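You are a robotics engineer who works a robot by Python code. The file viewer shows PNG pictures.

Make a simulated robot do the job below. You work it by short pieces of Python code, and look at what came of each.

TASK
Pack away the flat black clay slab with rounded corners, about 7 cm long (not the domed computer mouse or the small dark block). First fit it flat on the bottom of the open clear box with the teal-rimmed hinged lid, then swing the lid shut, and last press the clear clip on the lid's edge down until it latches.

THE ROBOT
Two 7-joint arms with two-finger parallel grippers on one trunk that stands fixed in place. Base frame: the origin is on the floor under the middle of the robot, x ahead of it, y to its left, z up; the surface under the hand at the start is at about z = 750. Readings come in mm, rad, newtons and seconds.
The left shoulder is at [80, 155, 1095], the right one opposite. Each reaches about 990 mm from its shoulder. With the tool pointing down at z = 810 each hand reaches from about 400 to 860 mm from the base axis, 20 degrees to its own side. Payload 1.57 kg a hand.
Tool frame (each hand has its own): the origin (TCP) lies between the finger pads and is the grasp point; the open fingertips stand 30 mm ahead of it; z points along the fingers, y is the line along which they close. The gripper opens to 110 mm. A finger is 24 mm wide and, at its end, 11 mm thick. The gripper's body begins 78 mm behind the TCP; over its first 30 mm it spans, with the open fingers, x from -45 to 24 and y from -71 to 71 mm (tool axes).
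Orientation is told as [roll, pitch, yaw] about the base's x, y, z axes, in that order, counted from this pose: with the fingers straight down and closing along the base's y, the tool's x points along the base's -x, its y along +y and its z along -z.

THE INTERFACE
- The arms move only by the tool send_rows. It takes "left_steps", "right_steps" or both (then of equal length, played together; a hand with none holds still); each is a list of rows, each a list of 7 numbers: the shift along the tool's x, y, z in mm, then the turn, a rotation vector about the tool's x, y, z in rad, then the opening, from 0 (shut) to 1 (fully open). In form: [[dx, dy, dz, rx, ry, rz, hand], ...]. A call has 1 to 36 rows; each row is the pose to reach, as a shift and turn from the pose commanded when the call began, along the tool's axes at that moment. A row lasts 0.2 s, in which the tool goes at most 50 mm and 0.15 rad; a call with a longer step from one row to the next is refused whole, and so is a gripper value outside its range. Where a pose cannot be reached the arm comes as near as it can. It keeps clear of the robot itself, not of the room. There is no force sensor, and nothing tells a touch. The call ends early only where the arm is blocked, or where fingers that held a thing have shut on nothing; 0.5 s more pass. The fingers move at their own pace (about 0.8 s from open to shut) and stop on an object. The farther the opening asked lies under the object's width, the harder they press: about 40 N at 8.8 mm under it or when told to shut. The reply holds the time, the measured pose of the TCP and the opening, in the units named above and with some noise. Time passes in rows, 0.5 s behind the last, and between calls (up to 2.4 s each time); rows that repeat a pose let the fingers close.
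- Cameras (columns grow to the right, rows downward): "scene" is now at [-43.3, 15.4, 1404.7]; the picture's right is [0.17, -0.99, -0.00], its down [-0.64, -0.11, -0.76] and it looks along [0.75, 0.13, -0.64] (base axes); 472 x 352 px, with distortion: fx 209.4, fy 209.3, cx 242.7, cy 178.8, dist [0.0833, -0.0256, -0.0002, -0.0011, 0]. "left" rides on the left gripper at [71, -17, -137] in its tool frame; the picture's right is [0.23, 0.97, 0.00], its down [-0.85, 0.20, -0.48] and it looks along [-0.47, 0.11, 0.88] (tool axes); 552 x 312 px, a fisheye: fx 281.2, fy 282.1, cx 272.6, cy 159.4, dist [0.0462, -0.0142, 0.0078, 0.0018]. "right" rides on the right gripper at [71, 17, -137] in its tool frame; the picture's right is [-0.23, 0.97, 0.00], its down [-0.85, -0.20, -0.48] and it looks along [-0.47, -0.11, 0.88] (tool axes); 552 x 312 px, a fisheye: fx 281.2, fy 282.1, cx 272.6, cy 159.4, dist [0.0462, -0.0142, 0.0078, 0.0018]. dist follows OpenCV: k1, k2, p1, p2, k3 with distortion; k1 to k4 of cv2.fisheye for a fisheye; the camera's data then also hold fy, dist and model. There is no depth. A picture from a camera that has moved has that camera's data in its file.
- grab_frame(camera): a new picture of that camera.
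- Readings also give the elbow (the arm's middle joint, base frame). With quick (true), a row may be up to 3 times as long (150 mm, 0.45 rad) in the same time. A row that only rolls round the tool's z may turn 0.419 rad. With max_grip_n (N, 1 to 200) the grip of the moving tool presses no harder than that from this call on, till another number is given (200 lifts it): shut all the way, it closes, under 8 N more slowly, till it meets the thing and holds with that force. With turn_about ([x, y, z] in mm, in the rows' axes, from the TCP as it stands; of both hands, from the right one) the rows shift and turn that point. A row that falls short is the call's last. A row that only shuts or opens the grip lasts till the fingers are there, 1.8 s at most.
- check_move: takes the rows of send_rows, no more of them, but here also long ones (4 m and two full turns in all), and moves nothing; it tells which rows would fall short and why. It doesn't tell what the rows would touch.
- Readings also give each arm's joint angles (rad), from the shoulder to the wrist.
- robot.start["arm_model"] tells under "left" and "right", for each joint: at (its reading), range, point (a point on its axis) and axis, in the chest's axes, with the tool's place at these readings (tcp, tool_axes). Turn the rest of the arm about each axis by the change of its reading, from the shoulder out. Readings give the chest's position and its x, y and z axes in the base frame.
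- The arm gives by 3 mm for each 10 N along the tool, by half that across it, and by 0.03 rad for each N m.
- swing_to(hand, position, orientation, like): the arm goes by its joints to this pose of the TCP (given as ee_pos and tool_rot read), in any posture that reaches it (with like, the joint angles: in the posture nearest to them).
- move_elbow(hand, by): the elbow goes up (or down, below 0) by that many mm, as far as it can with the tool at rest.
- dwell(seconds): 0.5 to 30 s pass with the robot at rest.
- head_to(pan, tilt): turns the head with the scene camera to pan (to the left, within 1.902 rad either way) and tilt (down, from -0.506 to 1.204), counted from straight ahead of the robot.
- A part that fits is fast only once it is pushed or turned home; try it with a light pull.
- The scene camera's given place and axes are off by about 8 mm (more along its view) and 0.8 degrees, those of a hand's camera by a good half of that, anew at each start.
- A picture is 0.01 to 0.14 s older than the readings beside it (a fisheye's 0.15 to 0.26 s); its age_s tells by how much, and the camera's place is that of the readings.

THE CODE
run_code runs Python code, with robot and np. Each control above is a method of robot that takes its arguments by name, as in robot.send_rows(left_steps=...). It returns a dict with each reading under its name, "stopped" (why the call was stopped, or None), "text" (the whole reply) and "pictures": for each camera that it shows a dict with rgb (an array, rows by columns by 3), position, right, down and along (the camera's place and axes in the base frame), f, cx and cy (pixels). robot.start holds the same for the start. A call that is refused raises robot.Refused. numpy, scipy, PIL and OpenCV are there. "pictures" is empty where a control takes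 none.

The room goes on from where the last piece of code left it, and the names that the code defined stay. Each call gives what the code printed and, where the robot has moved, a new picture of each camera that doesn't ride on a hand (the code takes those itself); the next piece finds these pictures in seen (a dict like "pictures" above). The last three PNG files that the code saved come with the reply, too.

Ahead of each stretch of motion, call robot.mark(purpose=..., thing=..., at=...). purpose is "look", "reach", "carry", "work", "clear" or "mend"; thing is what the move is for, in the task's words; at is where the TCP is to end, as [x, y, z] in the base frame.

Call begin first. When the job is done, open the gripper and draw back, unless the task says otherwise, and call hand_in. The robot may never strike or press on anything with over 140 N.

Request:
begin()

```text
The code runs in /workdir/runs/start0.
time: 0.0
left_ee_pos: [639.3, 291.5, 1050.8]
left_tool_rot: [0.001, 0.002, 0.001]
left_width: 109.9
left_joint angles: [0.161, 0.524, -0.037, 1.45, -0.152, 1.14, -0.131]
left_elbow: [304.5, 243.2, 1407.1]
right_ee_pos: [602.2, -322.2, 1077.5]
right_tool_rot: [0.001, 0.001, 0.001]
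right_width: 110.1
right_joint angles: [0.215, 0.424, -0.04, 1.518, -0.15, 1.161, -0.194]
right_elbow: [271.3, -252.2, 1424.6]
chest position: [84.0, 0.5, 1094.4]
chest axes: [[1.0, -0.0002, -0.0035], [0.0002, 1.0, 0.0001], [0.0035, -0.0001, 1.0]]
head pan, tilt: [0.166, 0.696]
at 0 s; pictures: scene
```

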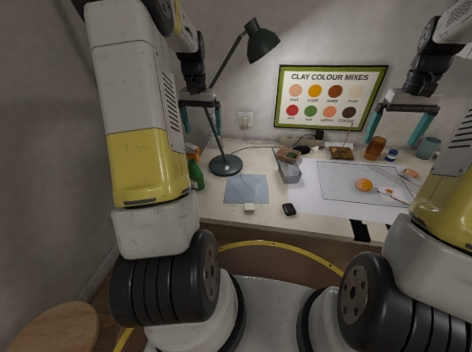

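```python
import cv2, json
from PIL import Image
print(robot.start.keys())
print(robot.start['arm_model'])
P={}
for c in ['scene','left','right']:
    r=robot.grab_frame(camera=c)
    p=r['pictures'][c]; P[c]=p
    print(c,{k:v for k,v in p.items() if k!='rgb'})
    Image.fromarray(p['rgb']).resize((p['rgb'].shape[1]*3,p['rgb'].shape[0]*3),Image.BICUBIC).save(c+'.png')
```

```text
dict_keys(['stopped', 'text', 'time', 'left_ee_pos', 'left_tool_rot', 'left_width', 'left_joint angles', 'left_elbow', 'right_ee_pos', 'right_tool_rot', 'right_width', 'right_joint angles', 'right_elbow', 'chest position', 'chest axes', 'head pan, tilt', 'pictures', 'arm_model'])
{'left': {'at': [0.16092, 0.52325, -0.03683, 1.45019, -0.15219, 1.1397, -0.13125], 'range': [[-2.25147, 2.25147], [-1.46608, 2.05949], [-2.56563, 2.56563], [0.03491, 2.56563], [-2.86234, 2.86234], [-2.00713, 2.00713], [-3.00197, 3.00197]], 'point': [[-3.3, 131.2, -147.7], [-3.8, 155.1, 0.4], [53.9, 180.6, 99.7], [221.2, 243.8, 311.5], [336.6, 264.9, 300.2], [550.2, 292.9, 202.7], [550.6, 292.9, 132.7]], 'axis': [[-0.0035, 0.1594, 0.9872], [-0.1598, 0.9745, -0.1579], [-0.4903, -0.2171, -0.8441], [-0.1911, 0.9717, -0.1389], [-0.9032, -0.1187, 0.4125], [-0.1306, 0.9914, -0.0008], [-0.006, 0.0, 1.0]], 'slides': [False, False, False, False, False, False, False], 'tcp': [551.6, 292.9, -40.3], 'tool_axes': [[-1.0, 0.0003, -0.006], [0.0003, 1.0, 0.0], [0.006, 0.0, -1.0]]}, 'right': {'at': [0.21537, 0.42464, -0.03997, 1.51774, -0.15027, 1.16099, -0.19408], 'range': [[-2.25147, 2.25147], [-1.46608, 2.05949], [-2.56563, 2.56563], [0.03491, 2.56563], [-2.86234, 2.86234], [-2.00713, 2.00713], [-3.00197, 3.00197]], 'point': [[-3.3, -131.0, -147.7], [-3.8, -154.9, 0.4], [43.2, -182.2, 104.8], [186.8, -252.3, 331.3], [300.8, -280.6,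 322.6], [514.2, -322.5, 229.6], [514.6, -322.5, 159.7]], 'axis': [[0.0035, 0.1593, -0.9872], [0.2131, 0.9644, 0.1563], [0.3994, -0.232, 0.8869], [0.2485, 0.9586, 0.1388], [0.9024, -0.1771, -0.3929], [0.193, 0.9812, 0.0011], [0.006, -0.0001, -1.0]], 'slides': [False, False, False, False, False, False, False], 'tcp': [515.7, -322.5, -13.3], 'tool_axes': [[-1.0, 0.0001, -0.006], [0.0001, 1.0, -0.0001], [0.006, -0.0001, -1.0]]}}
scene {'position': array([ -43.3,   15.4, 1404.7]), 'right': array([ 1.652e-01, -9.863e-01, -6.000e-04]), 'down': array([-0.6358, -0.106 , -0.7645]), 'along': array([ 0.7539,  0.1267, -0.6446]), 'f': 209.4, 'cx': 242.7, 'cy': 178.8, 'fy': 209.3, 'dist': array([ 0.0833, -0.0256, -0.0002, -0.0011,  0.    ]), 'model': 'radial', 'age_s': 0.017}
left {'position': array([ 567.6,  275.1, 1185.9]), 'right': array([-0.2274,  0.9738,  0.0011]), 'down': array([0.8561, 0.1995, 0.4767]), 'along': array([ 0.464 ,  0.1095, -0.8791]), 'f': 281.2, 'cx': 272.6, 'cy': 159.4, 'fy': 282.1, 'dist': array([ 0.0462, -0.0142,  0.0078,  0.0018]), 'model': 'fisheye', 'age_s': 0.184}
right {'position': array([ 531.3, -306.4, 1214. ]), 'right': array([2.281e-01, 9.737e-01, 3.000e-04]), 'down': array([ 0.855 , -0.2005,  0.4782]), 'along': array([ 0.4657, -0.1088, -0.8782]), 'f': 281.2, 'cx': 272.6, 'cy': 159.4, 'fy': 282.1, 'dist': array([ 0.0462, -0.0142,  0.0078,  0.0018]), 'model': 'fisheye', 'age_s': 0.226}
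at 0 s; pictures: scene.png, left.png, right.png
```

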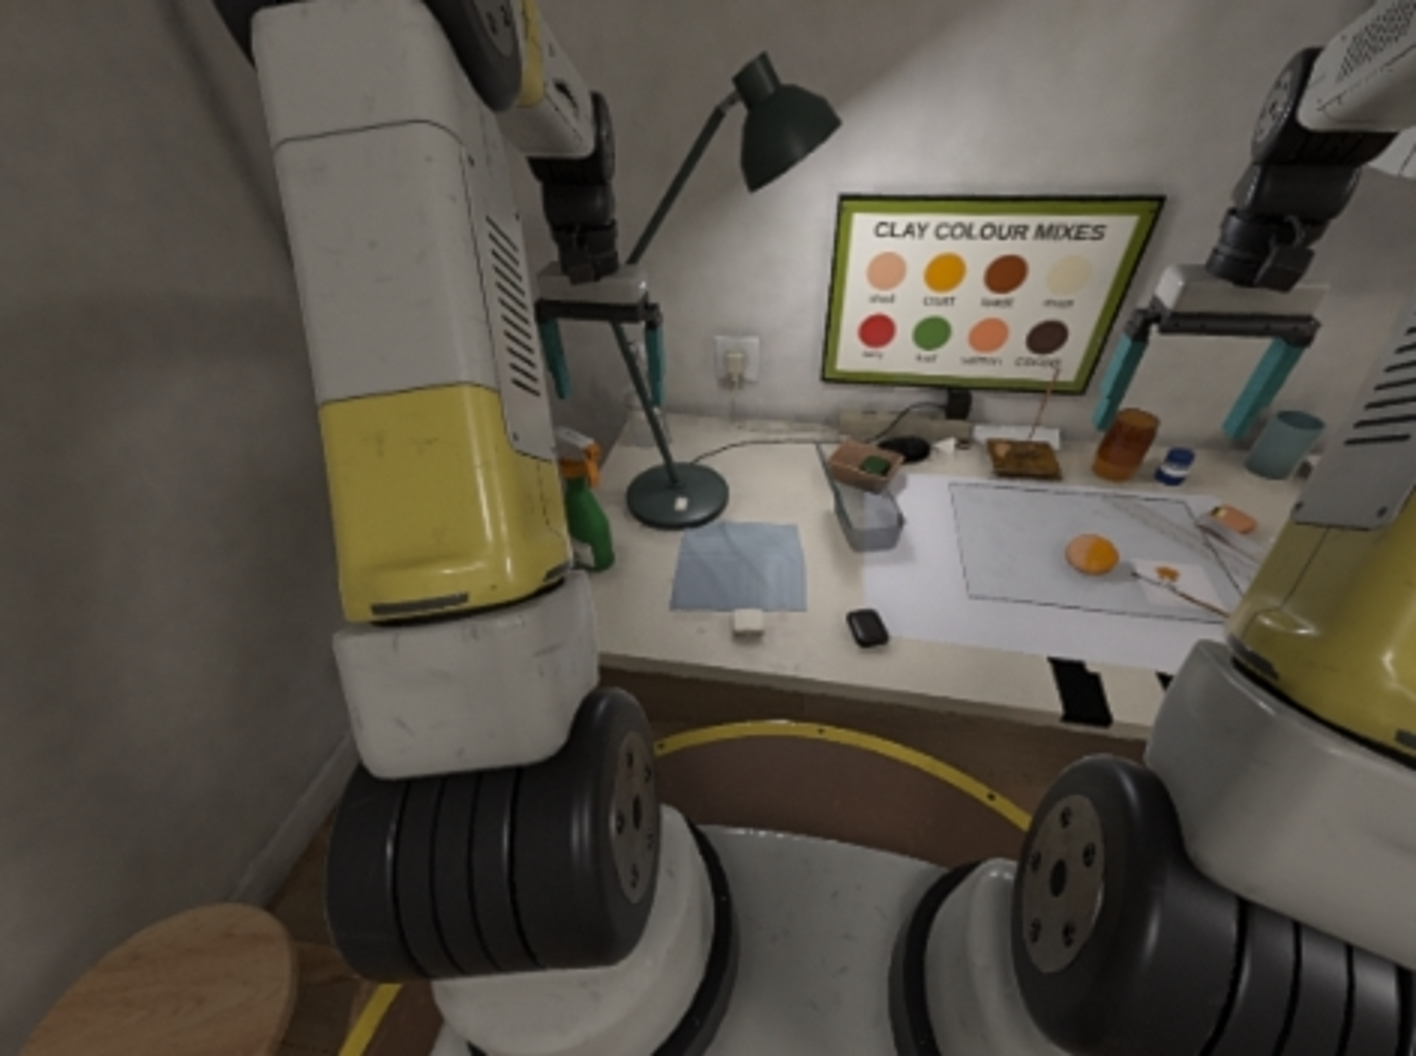

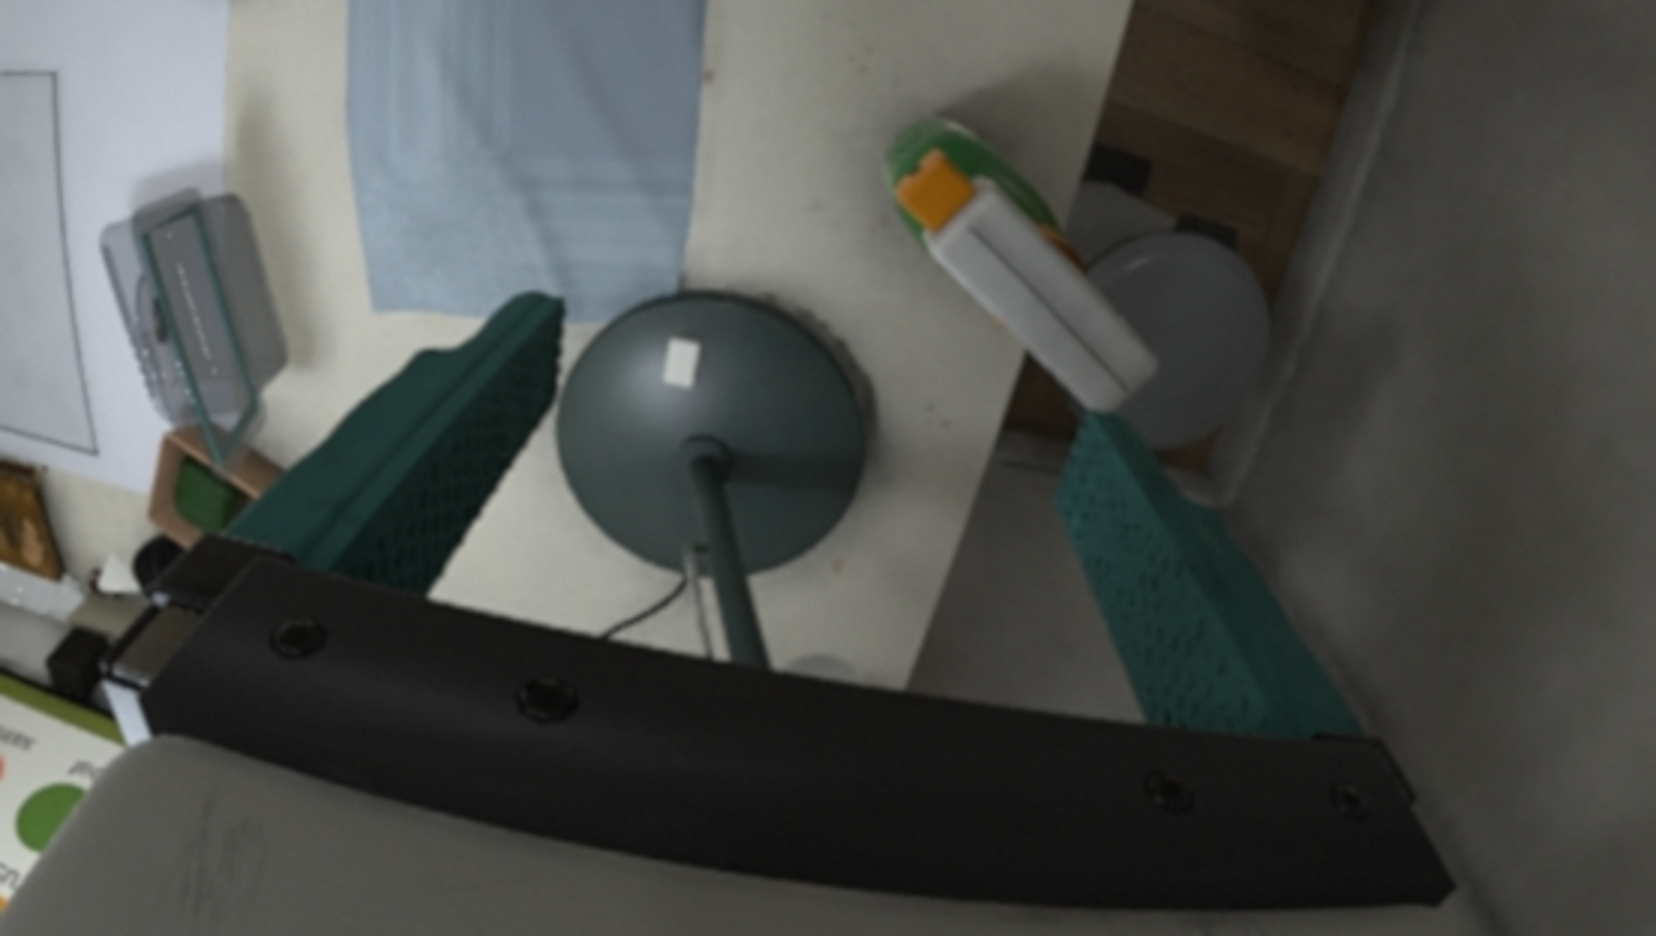

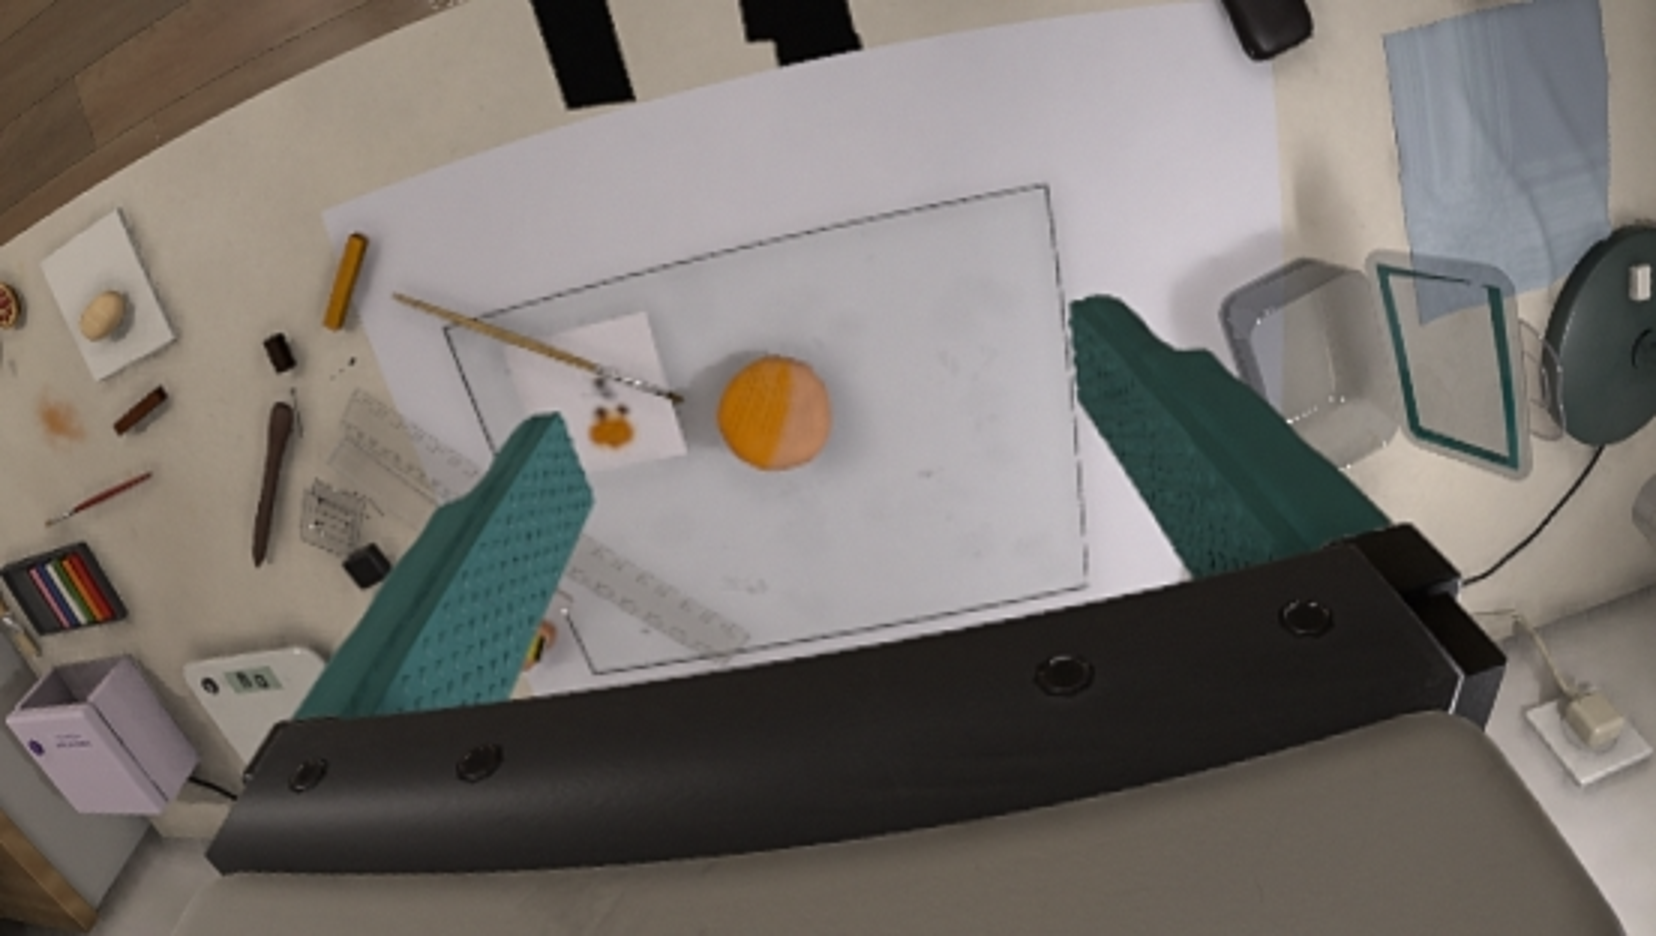

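```python
from scipy.spatial.transform import Rotation as Rot
def Kd(p):
    return np.array([[p['f'],0,p['cx']],[0,p['fy'],p['cy']],[0,0,1.]]), np.array(p['dist'],float)
def camR(p):
    R=np.stack([p['right'],p['down'],p['along']],1).astype(float)
    u,s,vt=np.linalg.svd(R); return u@vt
def ray(p,uv):
    K,d=Kd(p); a=np.array(uv,float).reshape(-1,1,2)
    n=cv2.fisheye.undistortPoints(a,K,d) if p['model']=='fisheye' else cv2.undistortPoints(a,K,d)
    n=n.reshape(-1,2); v=np.c_[n,np.ones(len(n))]@camR(p).T
    v/=np.linalg.norm(v,axis=1,keepdims=True)
    return v[0] if np.ndim(uv)==1 else v
def onz(p,uv,z):
    v=np.atleast_2d(ray(p,uv)); o=np.array(p['position'],float)
    r=o+v*((z-o[2])/v[:,2])[:,None]
    return r[0] if np.ndim(uv)==1 else r
def proj(p,X):
    K,d=Kd(p); Xc=(np.atleast_2d(np.array(X,float))-p['position'])@camR(p)
    if p['model']=='fisheye': uv,_=cv2.fisheye.projectPoints(Xc.reshape(-1,1,3),np.zeros(3),np.zeros(3),K,d)
    else: uv,_=cv2.projectPoints(Xc.reshape(-1,1,3),np.zeros(3),np.zeros(3),K,d)
    uv=uv.reshape(-1,2); return uv[0] if np.ndim(X)==1 else uv
def tri(obs):
    A=np.zeros((3,3));b=np.zeros(3)
    for p,uv in obs:
        v=ray(p,uv);M=np.eye(3)-np.outer(v,v);A+=M;b+=M@p['position']
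    X=np.linalg.solve(A,b)
    return X,[np.round(proj(p,X)-uv,1) for p,uv in obs]
def avg(c,n=8):
    fr=[robot.grab_frame(camera=c)['pictures'][c] for _ in range(n)]
    p=dict(fr[-1]); p['rgb']=np.mean([f['rgb'] for f in fr],0)
    for k in ['position','right','down','along']: p[k]=np.mean([f[k] for f in fr],0)
    return p
def crop(p,box,s,name,gain=1.0,grid=10,lines=None,pts=None,gamma=1.0):
    x0,y0,x1,y1=box
    im=np.clip(255*(p['rgb'][y0:y1,x0:x1]/255.*gain)**gamma,0,255).astype(np.uint8)
    im=cv2.resize(im,None,fx=s,fy=s,interpolation=cv2.INTER_CUBIC).copy()
    T=lambda uv:((np.array(uv)-[x0,y0]+0.5)*s-0.5)
    if grid:
        for x in range((x0//grid+1)*grid,x1,grid):
            X=int(T([x,0])[0]); cv2.line(im,(X,0),(X,8),(255,255,0),1); cv2.putText(im,str(x),(X-12,20),0,0.4,(255,255,0),1)
        for y in range((y0//grid+1)*grid,y1,grid):
            Y=int(T([0,y])[1]); cv2.line(im,(0,Y),(8,Y),(255,255,0),1); cv2.putText(im,str(y),(10,Y+4),0,0.4,(255,255,0),1)
    for L in (lines or []):
        col=(255,0,0)
        if isinstance(L,tuple): L,col=L
        L=np.array(L,float); Q=np.concatenate([np.linspace(L[i],L[i+1],8) for i in range(len(L)-1)])
        cv2.polylines(im,[np.round(T(proj(p,Q))).astype(np.int32)],False,col,1,cv2.LINE_AA)
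    for X in (pts if pts is not None else []):
        cv2.circle(im,tuple(int(a) for a in T(proj(p,X))),3,(255,0,255),-1)
    Image.fromarray(im).save(name)
np.set_printoptions(precision=3,suppress=True)
S0=avg('scene');L0=avg('left');R0=avg('right')
crop(S0,(255,130,335,225),12,'a.png',1.3)
crop(L0,(15,45,125,185),8,'b.png',1.4)
crop(R0,(390,60,540,180),9,'c.png',1.3)
```

```text
at 0 s; pictures: a.png, b.png, c.png
```

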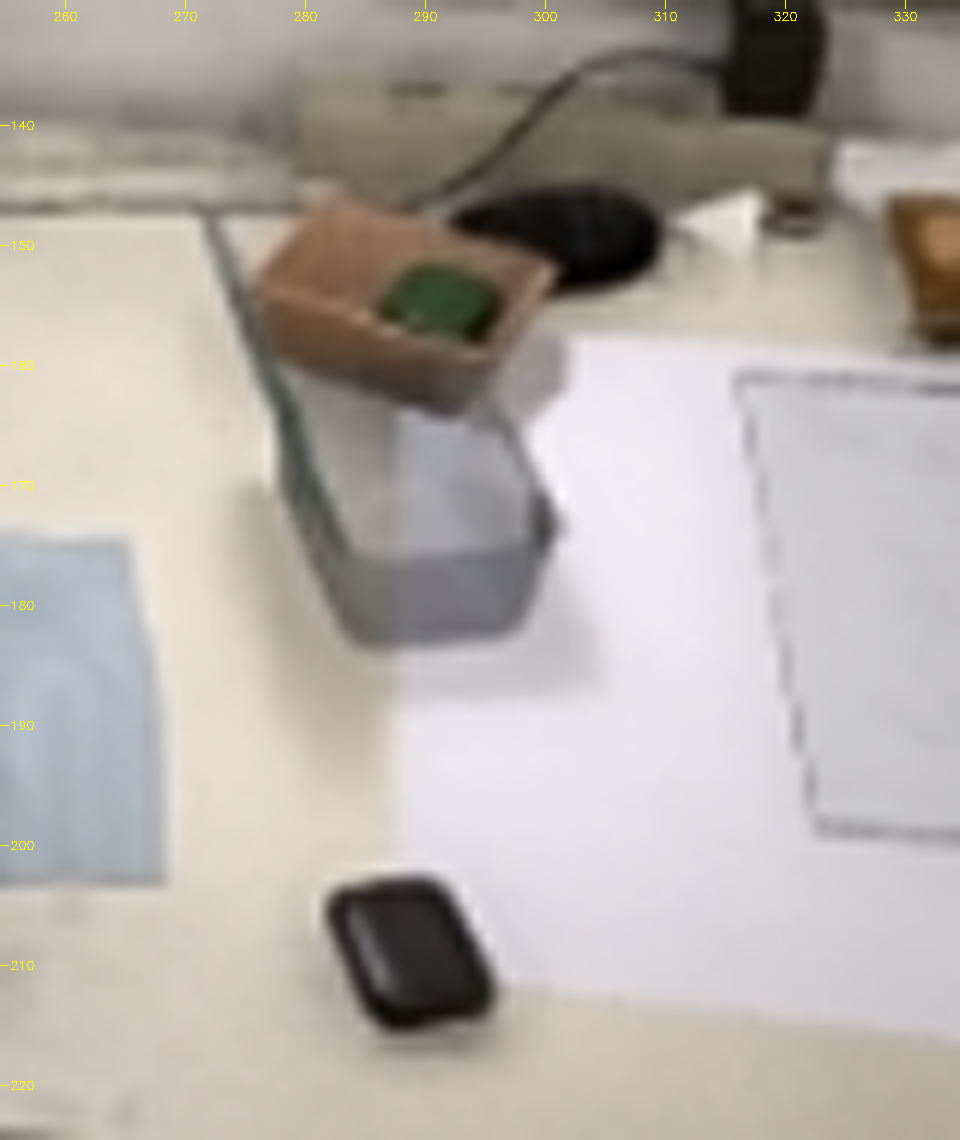

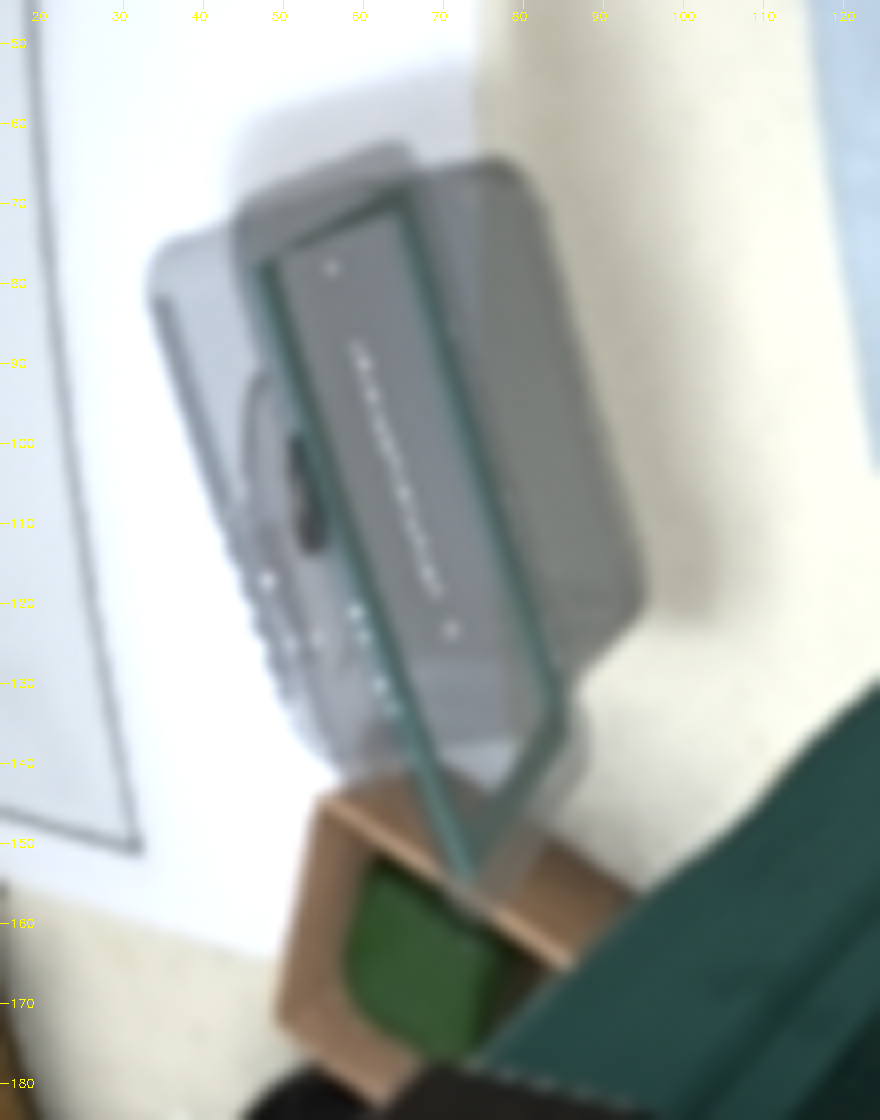

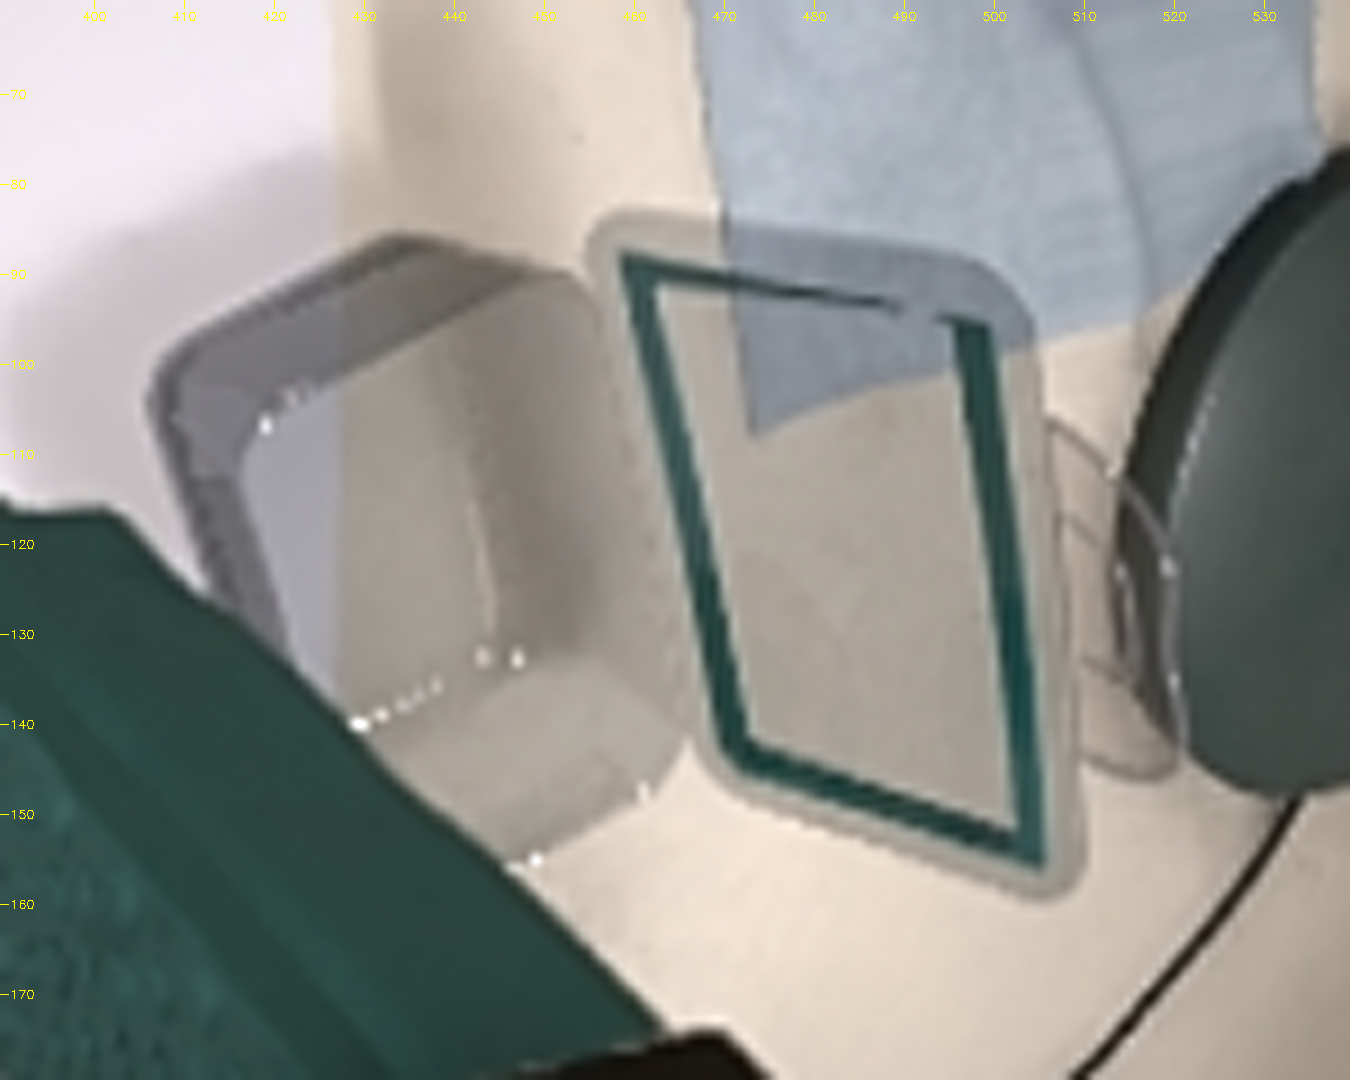

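```python
for n,o in dict(nh=[(R0,(459,88)),(L0,(65.5,68.5))],nt=[(R0,(499,95.5)),(L0,(47.5,77.5)),(S0,(278.3,163.5))],ft=[(R0,(505.5,156)),(L0,(73,155)),(S0,(271.7,147))],fh=[(R0,(470.5,144.5)),(L0,(85,134))],
  mat1=[(R0,(348.7,61.7)),(L0,(18.3,24)),(S0,(322.5,198.5))],mat2=[(R0,(361.5,195)),(L0,(32,151)),(S0,(316.3,161))],cloth=[(R0,(473,108)),(L0,(124,103)),(S0,(265.3,174.5))]).items():
    print(n,*tri(o))
print('slab',onz(S0,[(281.5,203.5),(291,202),(296.5,213),(286,215)],765))
print('box bottom',onz(S0,[(283.5,183.5),(298.5,182.5)],750),onz(L0,[(80,63.5),(96.5,121)],750),onz(R0,[(434,85),(404.5,101)],750))
crop(R0,(390,0,460,40),14,'c.png',1.3)
```

```text
nh [683.864 -26.22  811.239] [array([-0.1, -0.5]), array([-0.1,  0.6])]
nt [677.63   -6.34  887.021] [array([-1.6,  0.6]), array([-5. ,  1.4]), array([-1.8,  0.8])]
ft [787.647  28.067 890.012] [array([0.2, 1.7]), array([-5.7,  3. ]), array([-1.6,  2. ])]
fh [793.744   6.616 811.119] [array([-0.3, -2. ]), array([-0.6,  2.1])]
mat1 [ 627.129 -203.328  759.776] [array([-1. ,  1.5]), array([-4.8,  1.3]), array([-2.4,  1.6])]
mat2 [ 902.583 -204.643  755.571] [array([-0.5,  2. ]), array([-4.3,  2.1]), array([-2.1,  2.1])]
cloth [751.176  46.48  758.719] [array([-0.3,  0.1]), array([-5.4,  2.7]), array([-1.8,  1.3])]
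slab [[ 574.659  -43.762  765.   ]
 [ 589.924  -82.421  765.   ]
 [ 533.205 -102.999  765.   ]
 [ 515.858  -62.462  765.   ]]
box bottom [[ 720.159  -51.243  750.   ]
 [ 739.039 -120.583  750.   ]] [[689.102 -41.286 750.   ]
 [793.15   -6.357 750.   ]] [[ 694.189  -40.619  750.   ]
 [ 714.873 -103.436  750.   ]]
at 0 s; pictures: c.png
```

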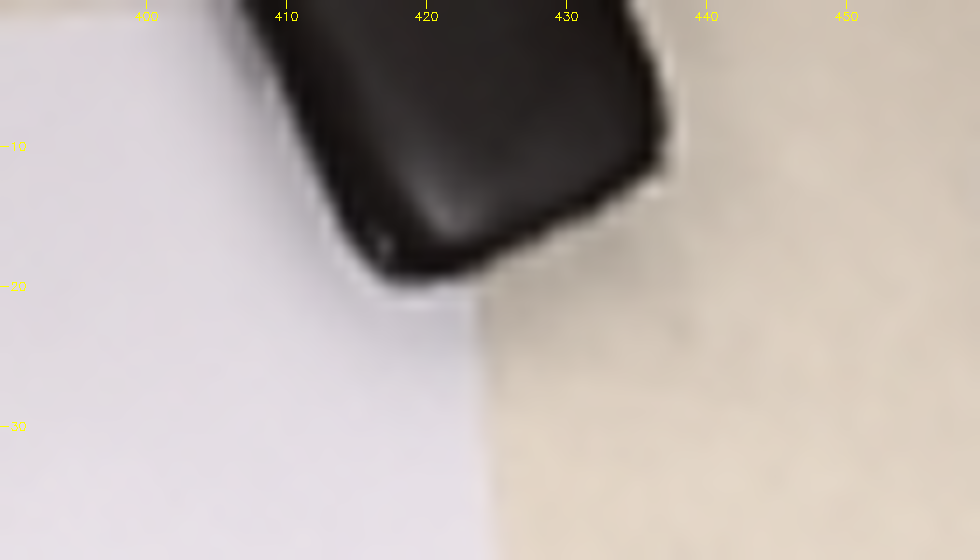

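```python
D0=np.diag([-1.,1,-1])
def RR(rpy): return Rot.from_euler('xyz',rpy).as_matrix()@D0
def rpy_of(R): return Rot.from_matrix(R@D0).as_euler('xyz')
deg=np.pi/180
cmd={h:[np.array(robot.start[h+'_ee_pos'],float),RR(robot.start[h+'_tool_rot']),1.0] for h in ['left','right']}
def rows_for(h,poses):
    p0,Rm,_=cmd[h]
    return [[*map(float,Rm.T@(p-p0)),*map(float,Rot.from_matrix(Rm.T@R).as_rotvec()),float(g)] for p,R,g in poses]
def seg(a,b,v=40,w=0.13,n=None,ease=False):
    rv=Rot.from_matrix(a[1].T@b[1]).as_rotvec()
    if n is None: n=max(1,int(np.ceil(max(np.linalg.norm(b[0]-a[0])/v,np.linalg.norm(rv)/w)*(1.5 if ease else 1))))
    out=[]
    for i in range(1,n+1):
        t=i/n
        if ease: t=t*t*(3-2*t)
        out.append([a[0]+(b[0]-a[0])*t,a[1]@Rot.from_rotvec(rv*t).as_matrix(),a[2]+(b[2]-a[2])*t])
    return out
def go(left=None,right=None,check=False,**kw):
    a={}
    if left is not None: a['left_steps']=rows_for('left',left)
    if right is not None: a['right_steps']=rows_for('right',right)
    if check:
        r=robot.check_move(**a); print(r['text']); return r
    r=robot.send_rows(**a,**kw)
    for h,ps in (('left',left),('right',right)):
        if ps is not None:
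            if r['stopped'] is None: cmd[h]=[ps[-1][0].copy(),ps[-1][1].copy(),ps[-1][2]]
            else: cmd[h]=[np.array(r[h+'_ee_pos'],float),RR(r[h+'_tool_rot']),ps[-1][2]]
            print(h,'cmd',ps[-1][0],rpy_of(ps[-1][1]),'got',r[h+'_ee_pos'],r[h+'_tool_rot'],r[h+'_width'],'q',r[h+'_joint angles'],'elbow',r[h+'_elbow'])
    print('stopped',r['stopped'],'t',r['time'])
    return r
# lamp
print('lamp base',tri([(S0,(225,160)),(L0,(235.5,151.5))]))
n1=np.cross(ray(S0,(225,160)),ray(S0,(205.5,108)));n2=np.cross(ray(L0,(235.5,151.5)),ray(L0,(249,221)))
d=np.cross(n1,n2);d/=np.linalg.norm(d)*np.sign(d[2]);print('pole dir',d)
for uv in [(262,42),(251,63),(280,41),(243,33),(210,87)]:
    v=ray(S0,uv); print(uv,[np.round(S0['position']+v*(x-S0['position'][0])/v[0]) for x in (700,800,900,1000,1100)])
tgt=[np.array([560,-70,920.]),RR([0,0,108*deg]),0.9]
go(right=seg(cmd['right'],tgt),check=True)
tgt2=[np.array([755,-55,785.]),RR([0,0,108*deg]),0.9]
go(right=seg(cmd['right'],tgt2),check=True)
crop(S0,(170,0,320,190),6,'a.png',1.4)
```

```text
lamp base (array([774.115, 253.08 , 806.994]), [array([-2.4,  0.9]), array([-8. ,  2.5])])
pole dir [-0.417  0.047  0.908]
(262, 42) [array([ 700.,   82., 1304.]), array([ 800.,   91., 1290.]), array([ 900.,  100., 1276.]), array([1000.,  109., 1263.]), array([1100.,  118., 1249.])]
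(251, 63) [array([ 700.,  113., 1249.]), array([ 800.,  127., 1228.]), array([ 900.,  140., 1207.]), array([1000.,  153., 1187.]), array([1100.,  166., 1166.])]
(280, 41) [array([ 700.,   30., 1307.]), array([ 800.,   32., 1293.]), array([ 900.,   34., 1280.]), array([1000.,   36., 1267.]), array([1100.,   38., 1254.])]
(243, 33) [array([ 700.,  139., 1324.]), array([ 800.,  155., 1313.]), array([ 900.,  172., 1302.]), array([1000.,  189., 1291.]), array([1100.,  205., 1280.])]
(210, 87) [array([ 700.,  255., 1171.]), array([ 800.,  288., 1140.]), array([ 900.,  320., 1109.]), array([1000.,  352., 1077.]), array([1100.,  384., 1046.])]
every row is in reach
every row is in reach
at 0 s; pictures: scene, a.png
```

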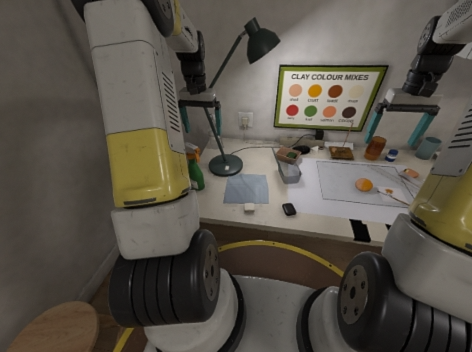

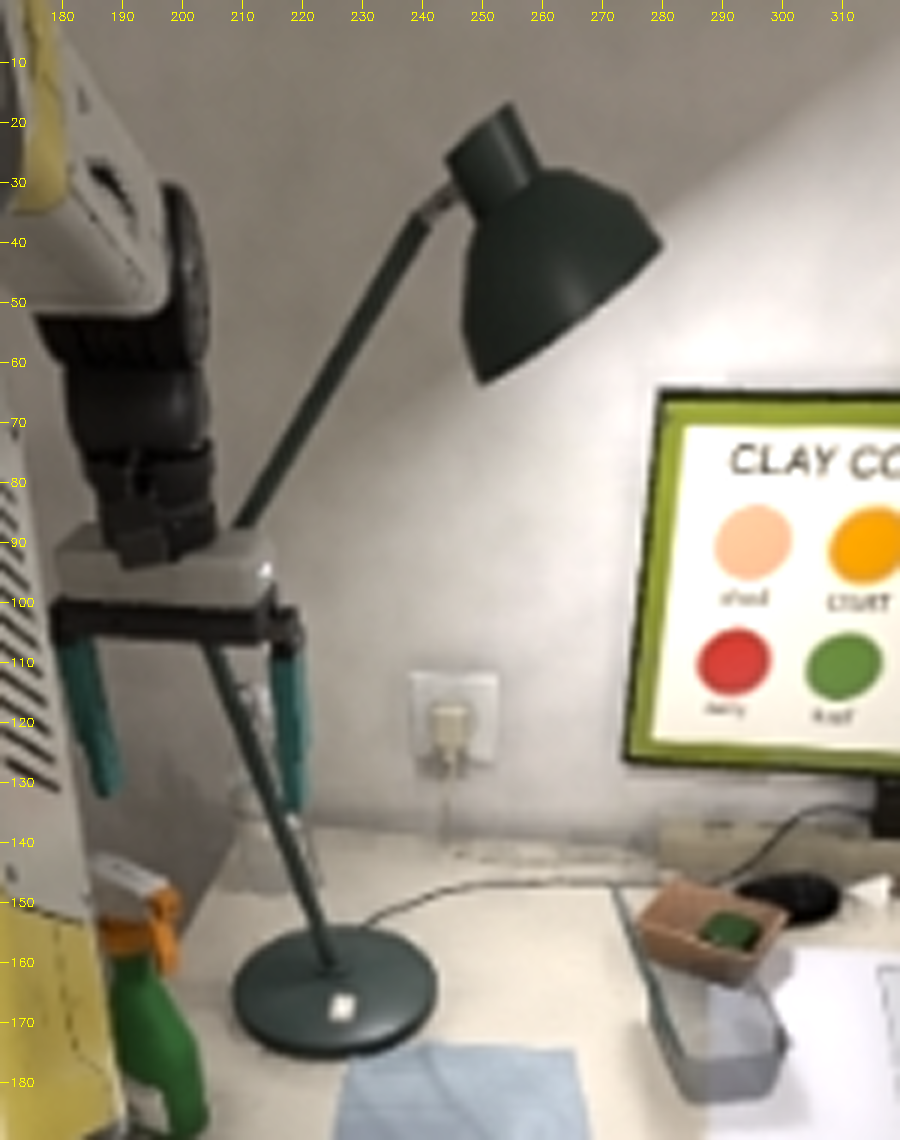

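```python
def camat(h,pos,R):
    s=1 if h=='right' else -1
    p=dict(R0 if h=='right' else L0)
    p['position']=pos+R@np.array([71,17*s,-137.]);p['right']=R@np.array([-0.23*s,0.97,0]);p['down']=R@np.array([-0.85,-0.2*s,-0.48]);p['along']=R@np.array([-0.47,-0.11*s,0.88]);return p
def rect(c,a,l,w,z):
    u=np.array([np.cos(a),np.sin(a),0]);v=np.array([-u[1],u[0],0]);c=np.array([c[0],c[1],z])
    return np.array([c+u*l/2*i+v*w/2*j for i,j in [(1,1),(1,-1),(-1,-1),(-1,1),(1,1)]])
Ls=[rect((755,-55),17*deg,125,85,808),rect((755,-55),17*deg,115,70,750),rect((540,-65),18*deg,70,45,765),np.array([[684,-26,811],[678,-6,887],[788,28,890],[794,7,811],[684,-26,811]])]
ims=[]
for pos,yaw in [((640,-130,970),60),((660,-90,960),75),((600,-80,930),95),((540,-65,850),108)]:
    crop(camat('right',np.array(pos,float),RR([0,0,yaw*deg])),(0,0,552,312),1,'t.png',lines=Ls,grid=0); ims.append(np.array(Image.open('t.png')))
Image.fromarray(np.vstack([np.hstack(ims[:2]),np.hstack(ims[2:])])).save('t.png')
```

```text
at 0 s; pictures: t.png
```

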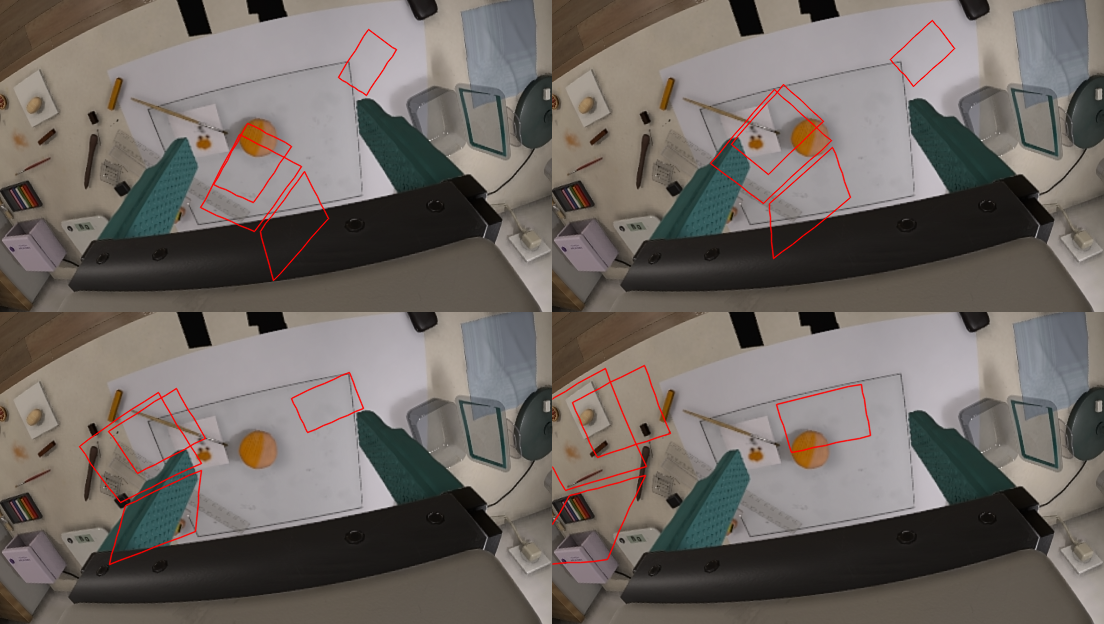

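```python
robot.mark(purpose='reach',thing='flat black clay slab',at=[540,-65,850])
r=go(right=seg(cmd['right'],[np.array([650,-95,955.]),RR([0,0,65*deg]),1.0],v=48,w=0.145,ease=True))
R1=avg('right')
crop(R1,(0,0,552,312),3,'a.png',1.2,grid=20)
crop(R1,(160,70,330,250),7,'b.png',1.3)
```

```text
right cmd [650. -95. 955.] [0.    0.    1.134] got [650.8, -95.6, 954.8] [-0.006, 0.002, 1.133] 110.1 q [0.012, 0.682, 0.216, 1.578, -0.372, 0.946, -0.749] elbow [360.0, -195.4, 1372.4]
stopped None t 3.5
at 4 s; pictures: scene, a.png, b.png
```

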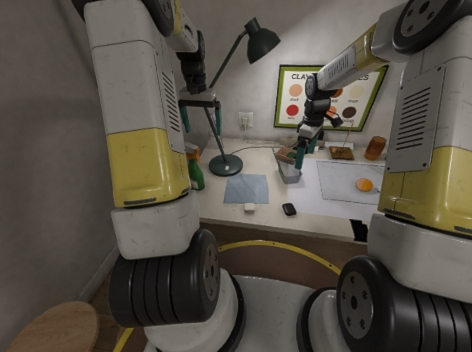

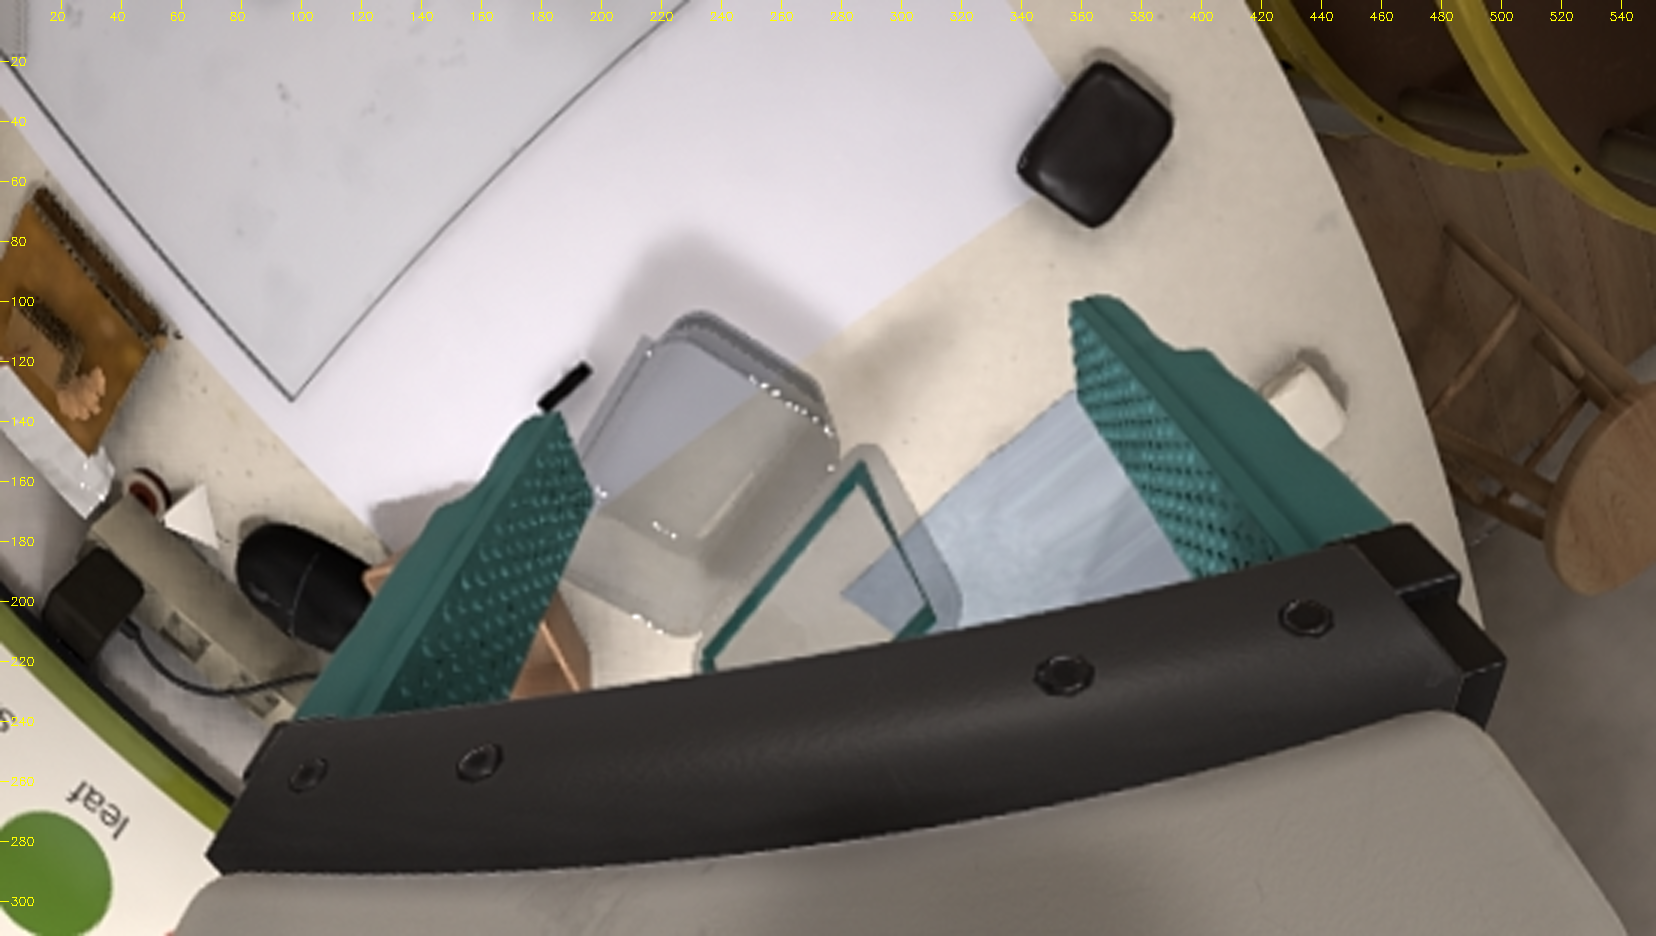

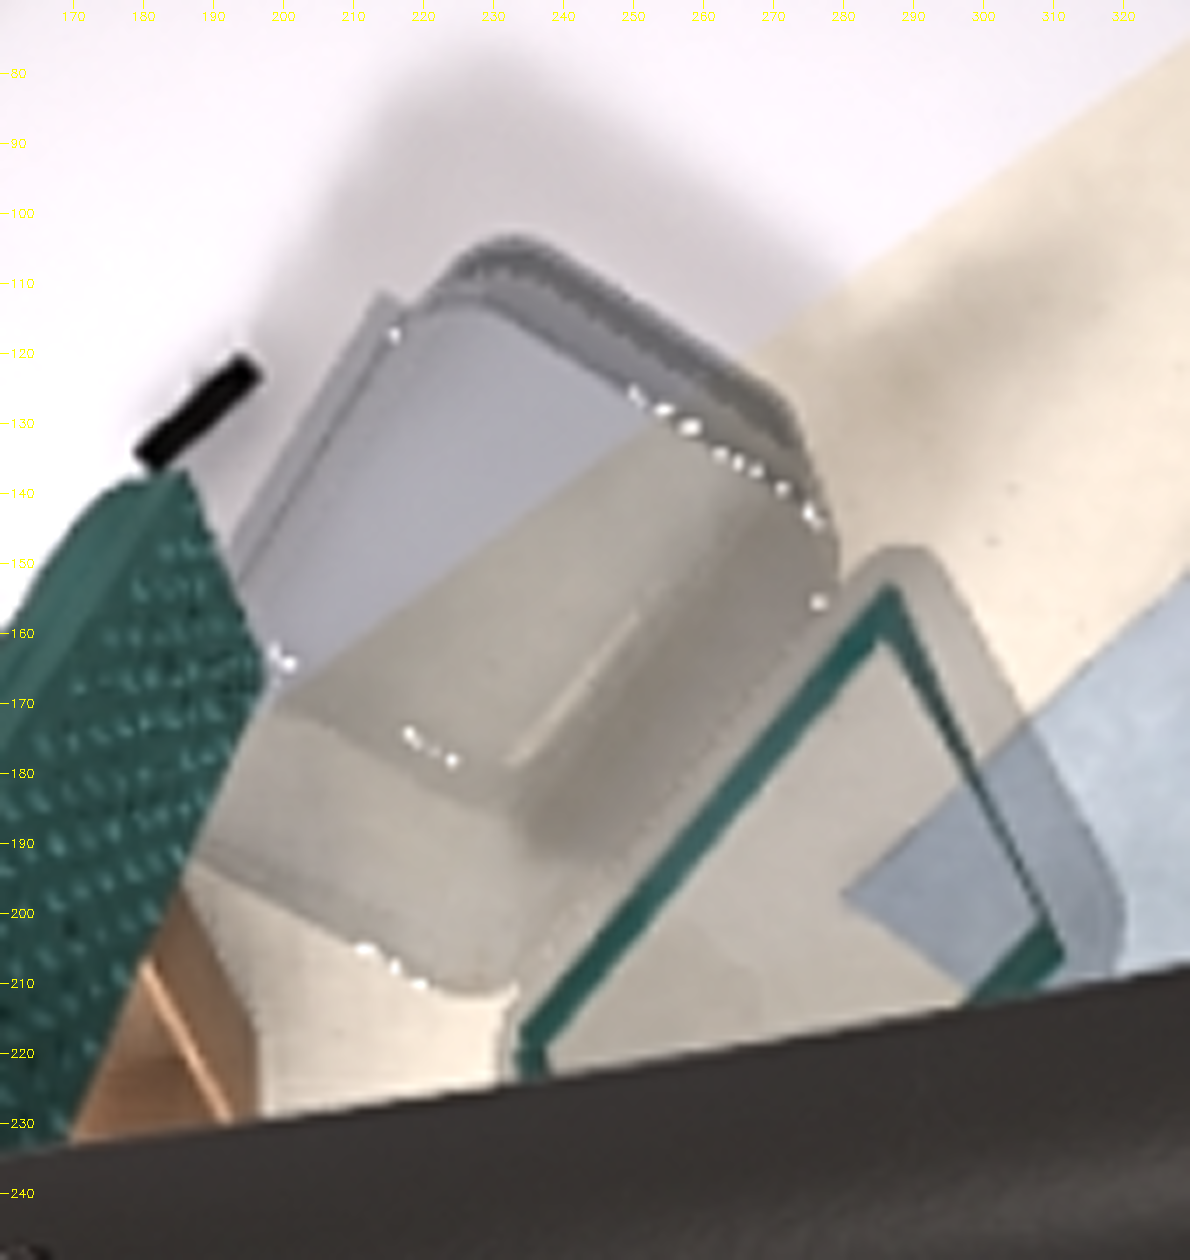

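```python
for n,o in dict(nh=[(R0,(458.5,87.5)),(R1,(286.7,152.7))],nt=[(R0,(499.5,95.5)),(R1,(311.5,206.3))],fh=[(R0,(469.8,143.5)),(R1,(233.3,218))],
  mat2=[(R0,(361.5,195)),(R1,(97,132.7))],cloth=[(R0,(473,108)),(R1,(279.5,197))]).items():
    print(n,*tri(o))
def slab_contour(p,seed,th=75):
    g=p['rgb'].mean(2); G=cv2.resize(g,None,fx=4,fy=4,interpolation=cv2.INTER_CUBIC)
    m=(G<th).astype(np.uint8); n,lab=cv2.connectedComponents(m); m=(lab==lab[int(seed[1]*4),int(seed[0]*4)]).astype(np.uint8)
    c=max(cv2.findContours(m,cv2.RETR_EXTERNAL,cv2.CHAIN_APPROX_NONE)[0],key=len).reshape(-1,2)
    return (c+0.5)/4-0.5
c1=slab_contour(R1,(364,48),95)
for z in (750,758,765):
    print(z,cv2.minAreaRect(onz(R1,c1,z)[:,:2].astype(np.float32)))
def ortho(p,z,c,a,half,s,name,gain=1.2):
    u=np.array([np.cos(a),np.sin(a),0]);v=np.array([-u[1],u[0],0])
    n=int(2*half*s); t=(np.arange(n)+0.5)/s-half
    U,V=np.meshgrid(t,-t); X=np.array([c[0],c[1],z])+U[...,None]*u+V[...,None]*v
    uv=proj(p,X.reshape(-1,3)).reshape(n,n,2).astype(np.float32)
    im=np.clip(cv2.remap(p['rgb'].astype(np.float32),uv[...,0],uv[...,1],cv2.INTER_CUBIC)*gain,0,255).astype(np.uint8).copy()
    for k in range(-int(half//10)*10,int(half),10):
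        X=int((k+half)*s); cv2.line(im,(X,0),(X,8),(255,0,0),1); cv2.putText(im,str(k),(X-10,20),0,0.4,(255,0,0),1)
        Y=int((half-k)*s); cv2.line(im,(0,Y),(8,Y),(255,0,0),1); cv2.putText(im,str(k),(10,Y+4),0,0.4,(255,0,0),1)
        for k2 in range(-int(half//10)*10,int(half),10): cv2.circle(im,(X,int((half-k2)*s)),1,(255,0,0),-1)
    Image.fromarray(im).save(name)
ortho(R1,805,(750,-50),17*deg,90,5,'a.png')
ortho(R1,752,(750,-50),17*deg,90,5,'b.png')
crop(R1,(325,5,405,90),10,'c.png',1.5,gamma=0.7)
```

```text
nh [677.204 -39.108 828.556] [array([ 0., -0.]), array([-0.1,  0. ])]
nt [670.101 -17.46  903.597] [array([-0. ,  0.1]), array([ 0.2, -0. ])]
fh [784.994  -6.09  826.355] [array([-0.1, -0.3]), array([-0.3,  0.4])]
mat2 [ 892.299 -204.656  760.063] [array([-0.2, -0.7]), array([-0.6,  0.8])]
cloth [739.463  29.683 781.205] [array([ 0. , -0.3]), array([-0.4,  0.2])]
750 ((533.9865112304688, -60.217655181884766), (66.22705078125, 49.54460906982422), 19.202098846435547)
758 ((535.6077880859375, -62.40499496459961), (64.68236541748047, 48.3890266418457), 19.202119827270508)
765 ((537.0264892578125, -64.31892395019531), (63.33076095581055, 47.377933502197266), 19.202104568481445)
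at 4 s; pictures: a.png, b.png, c.png
```

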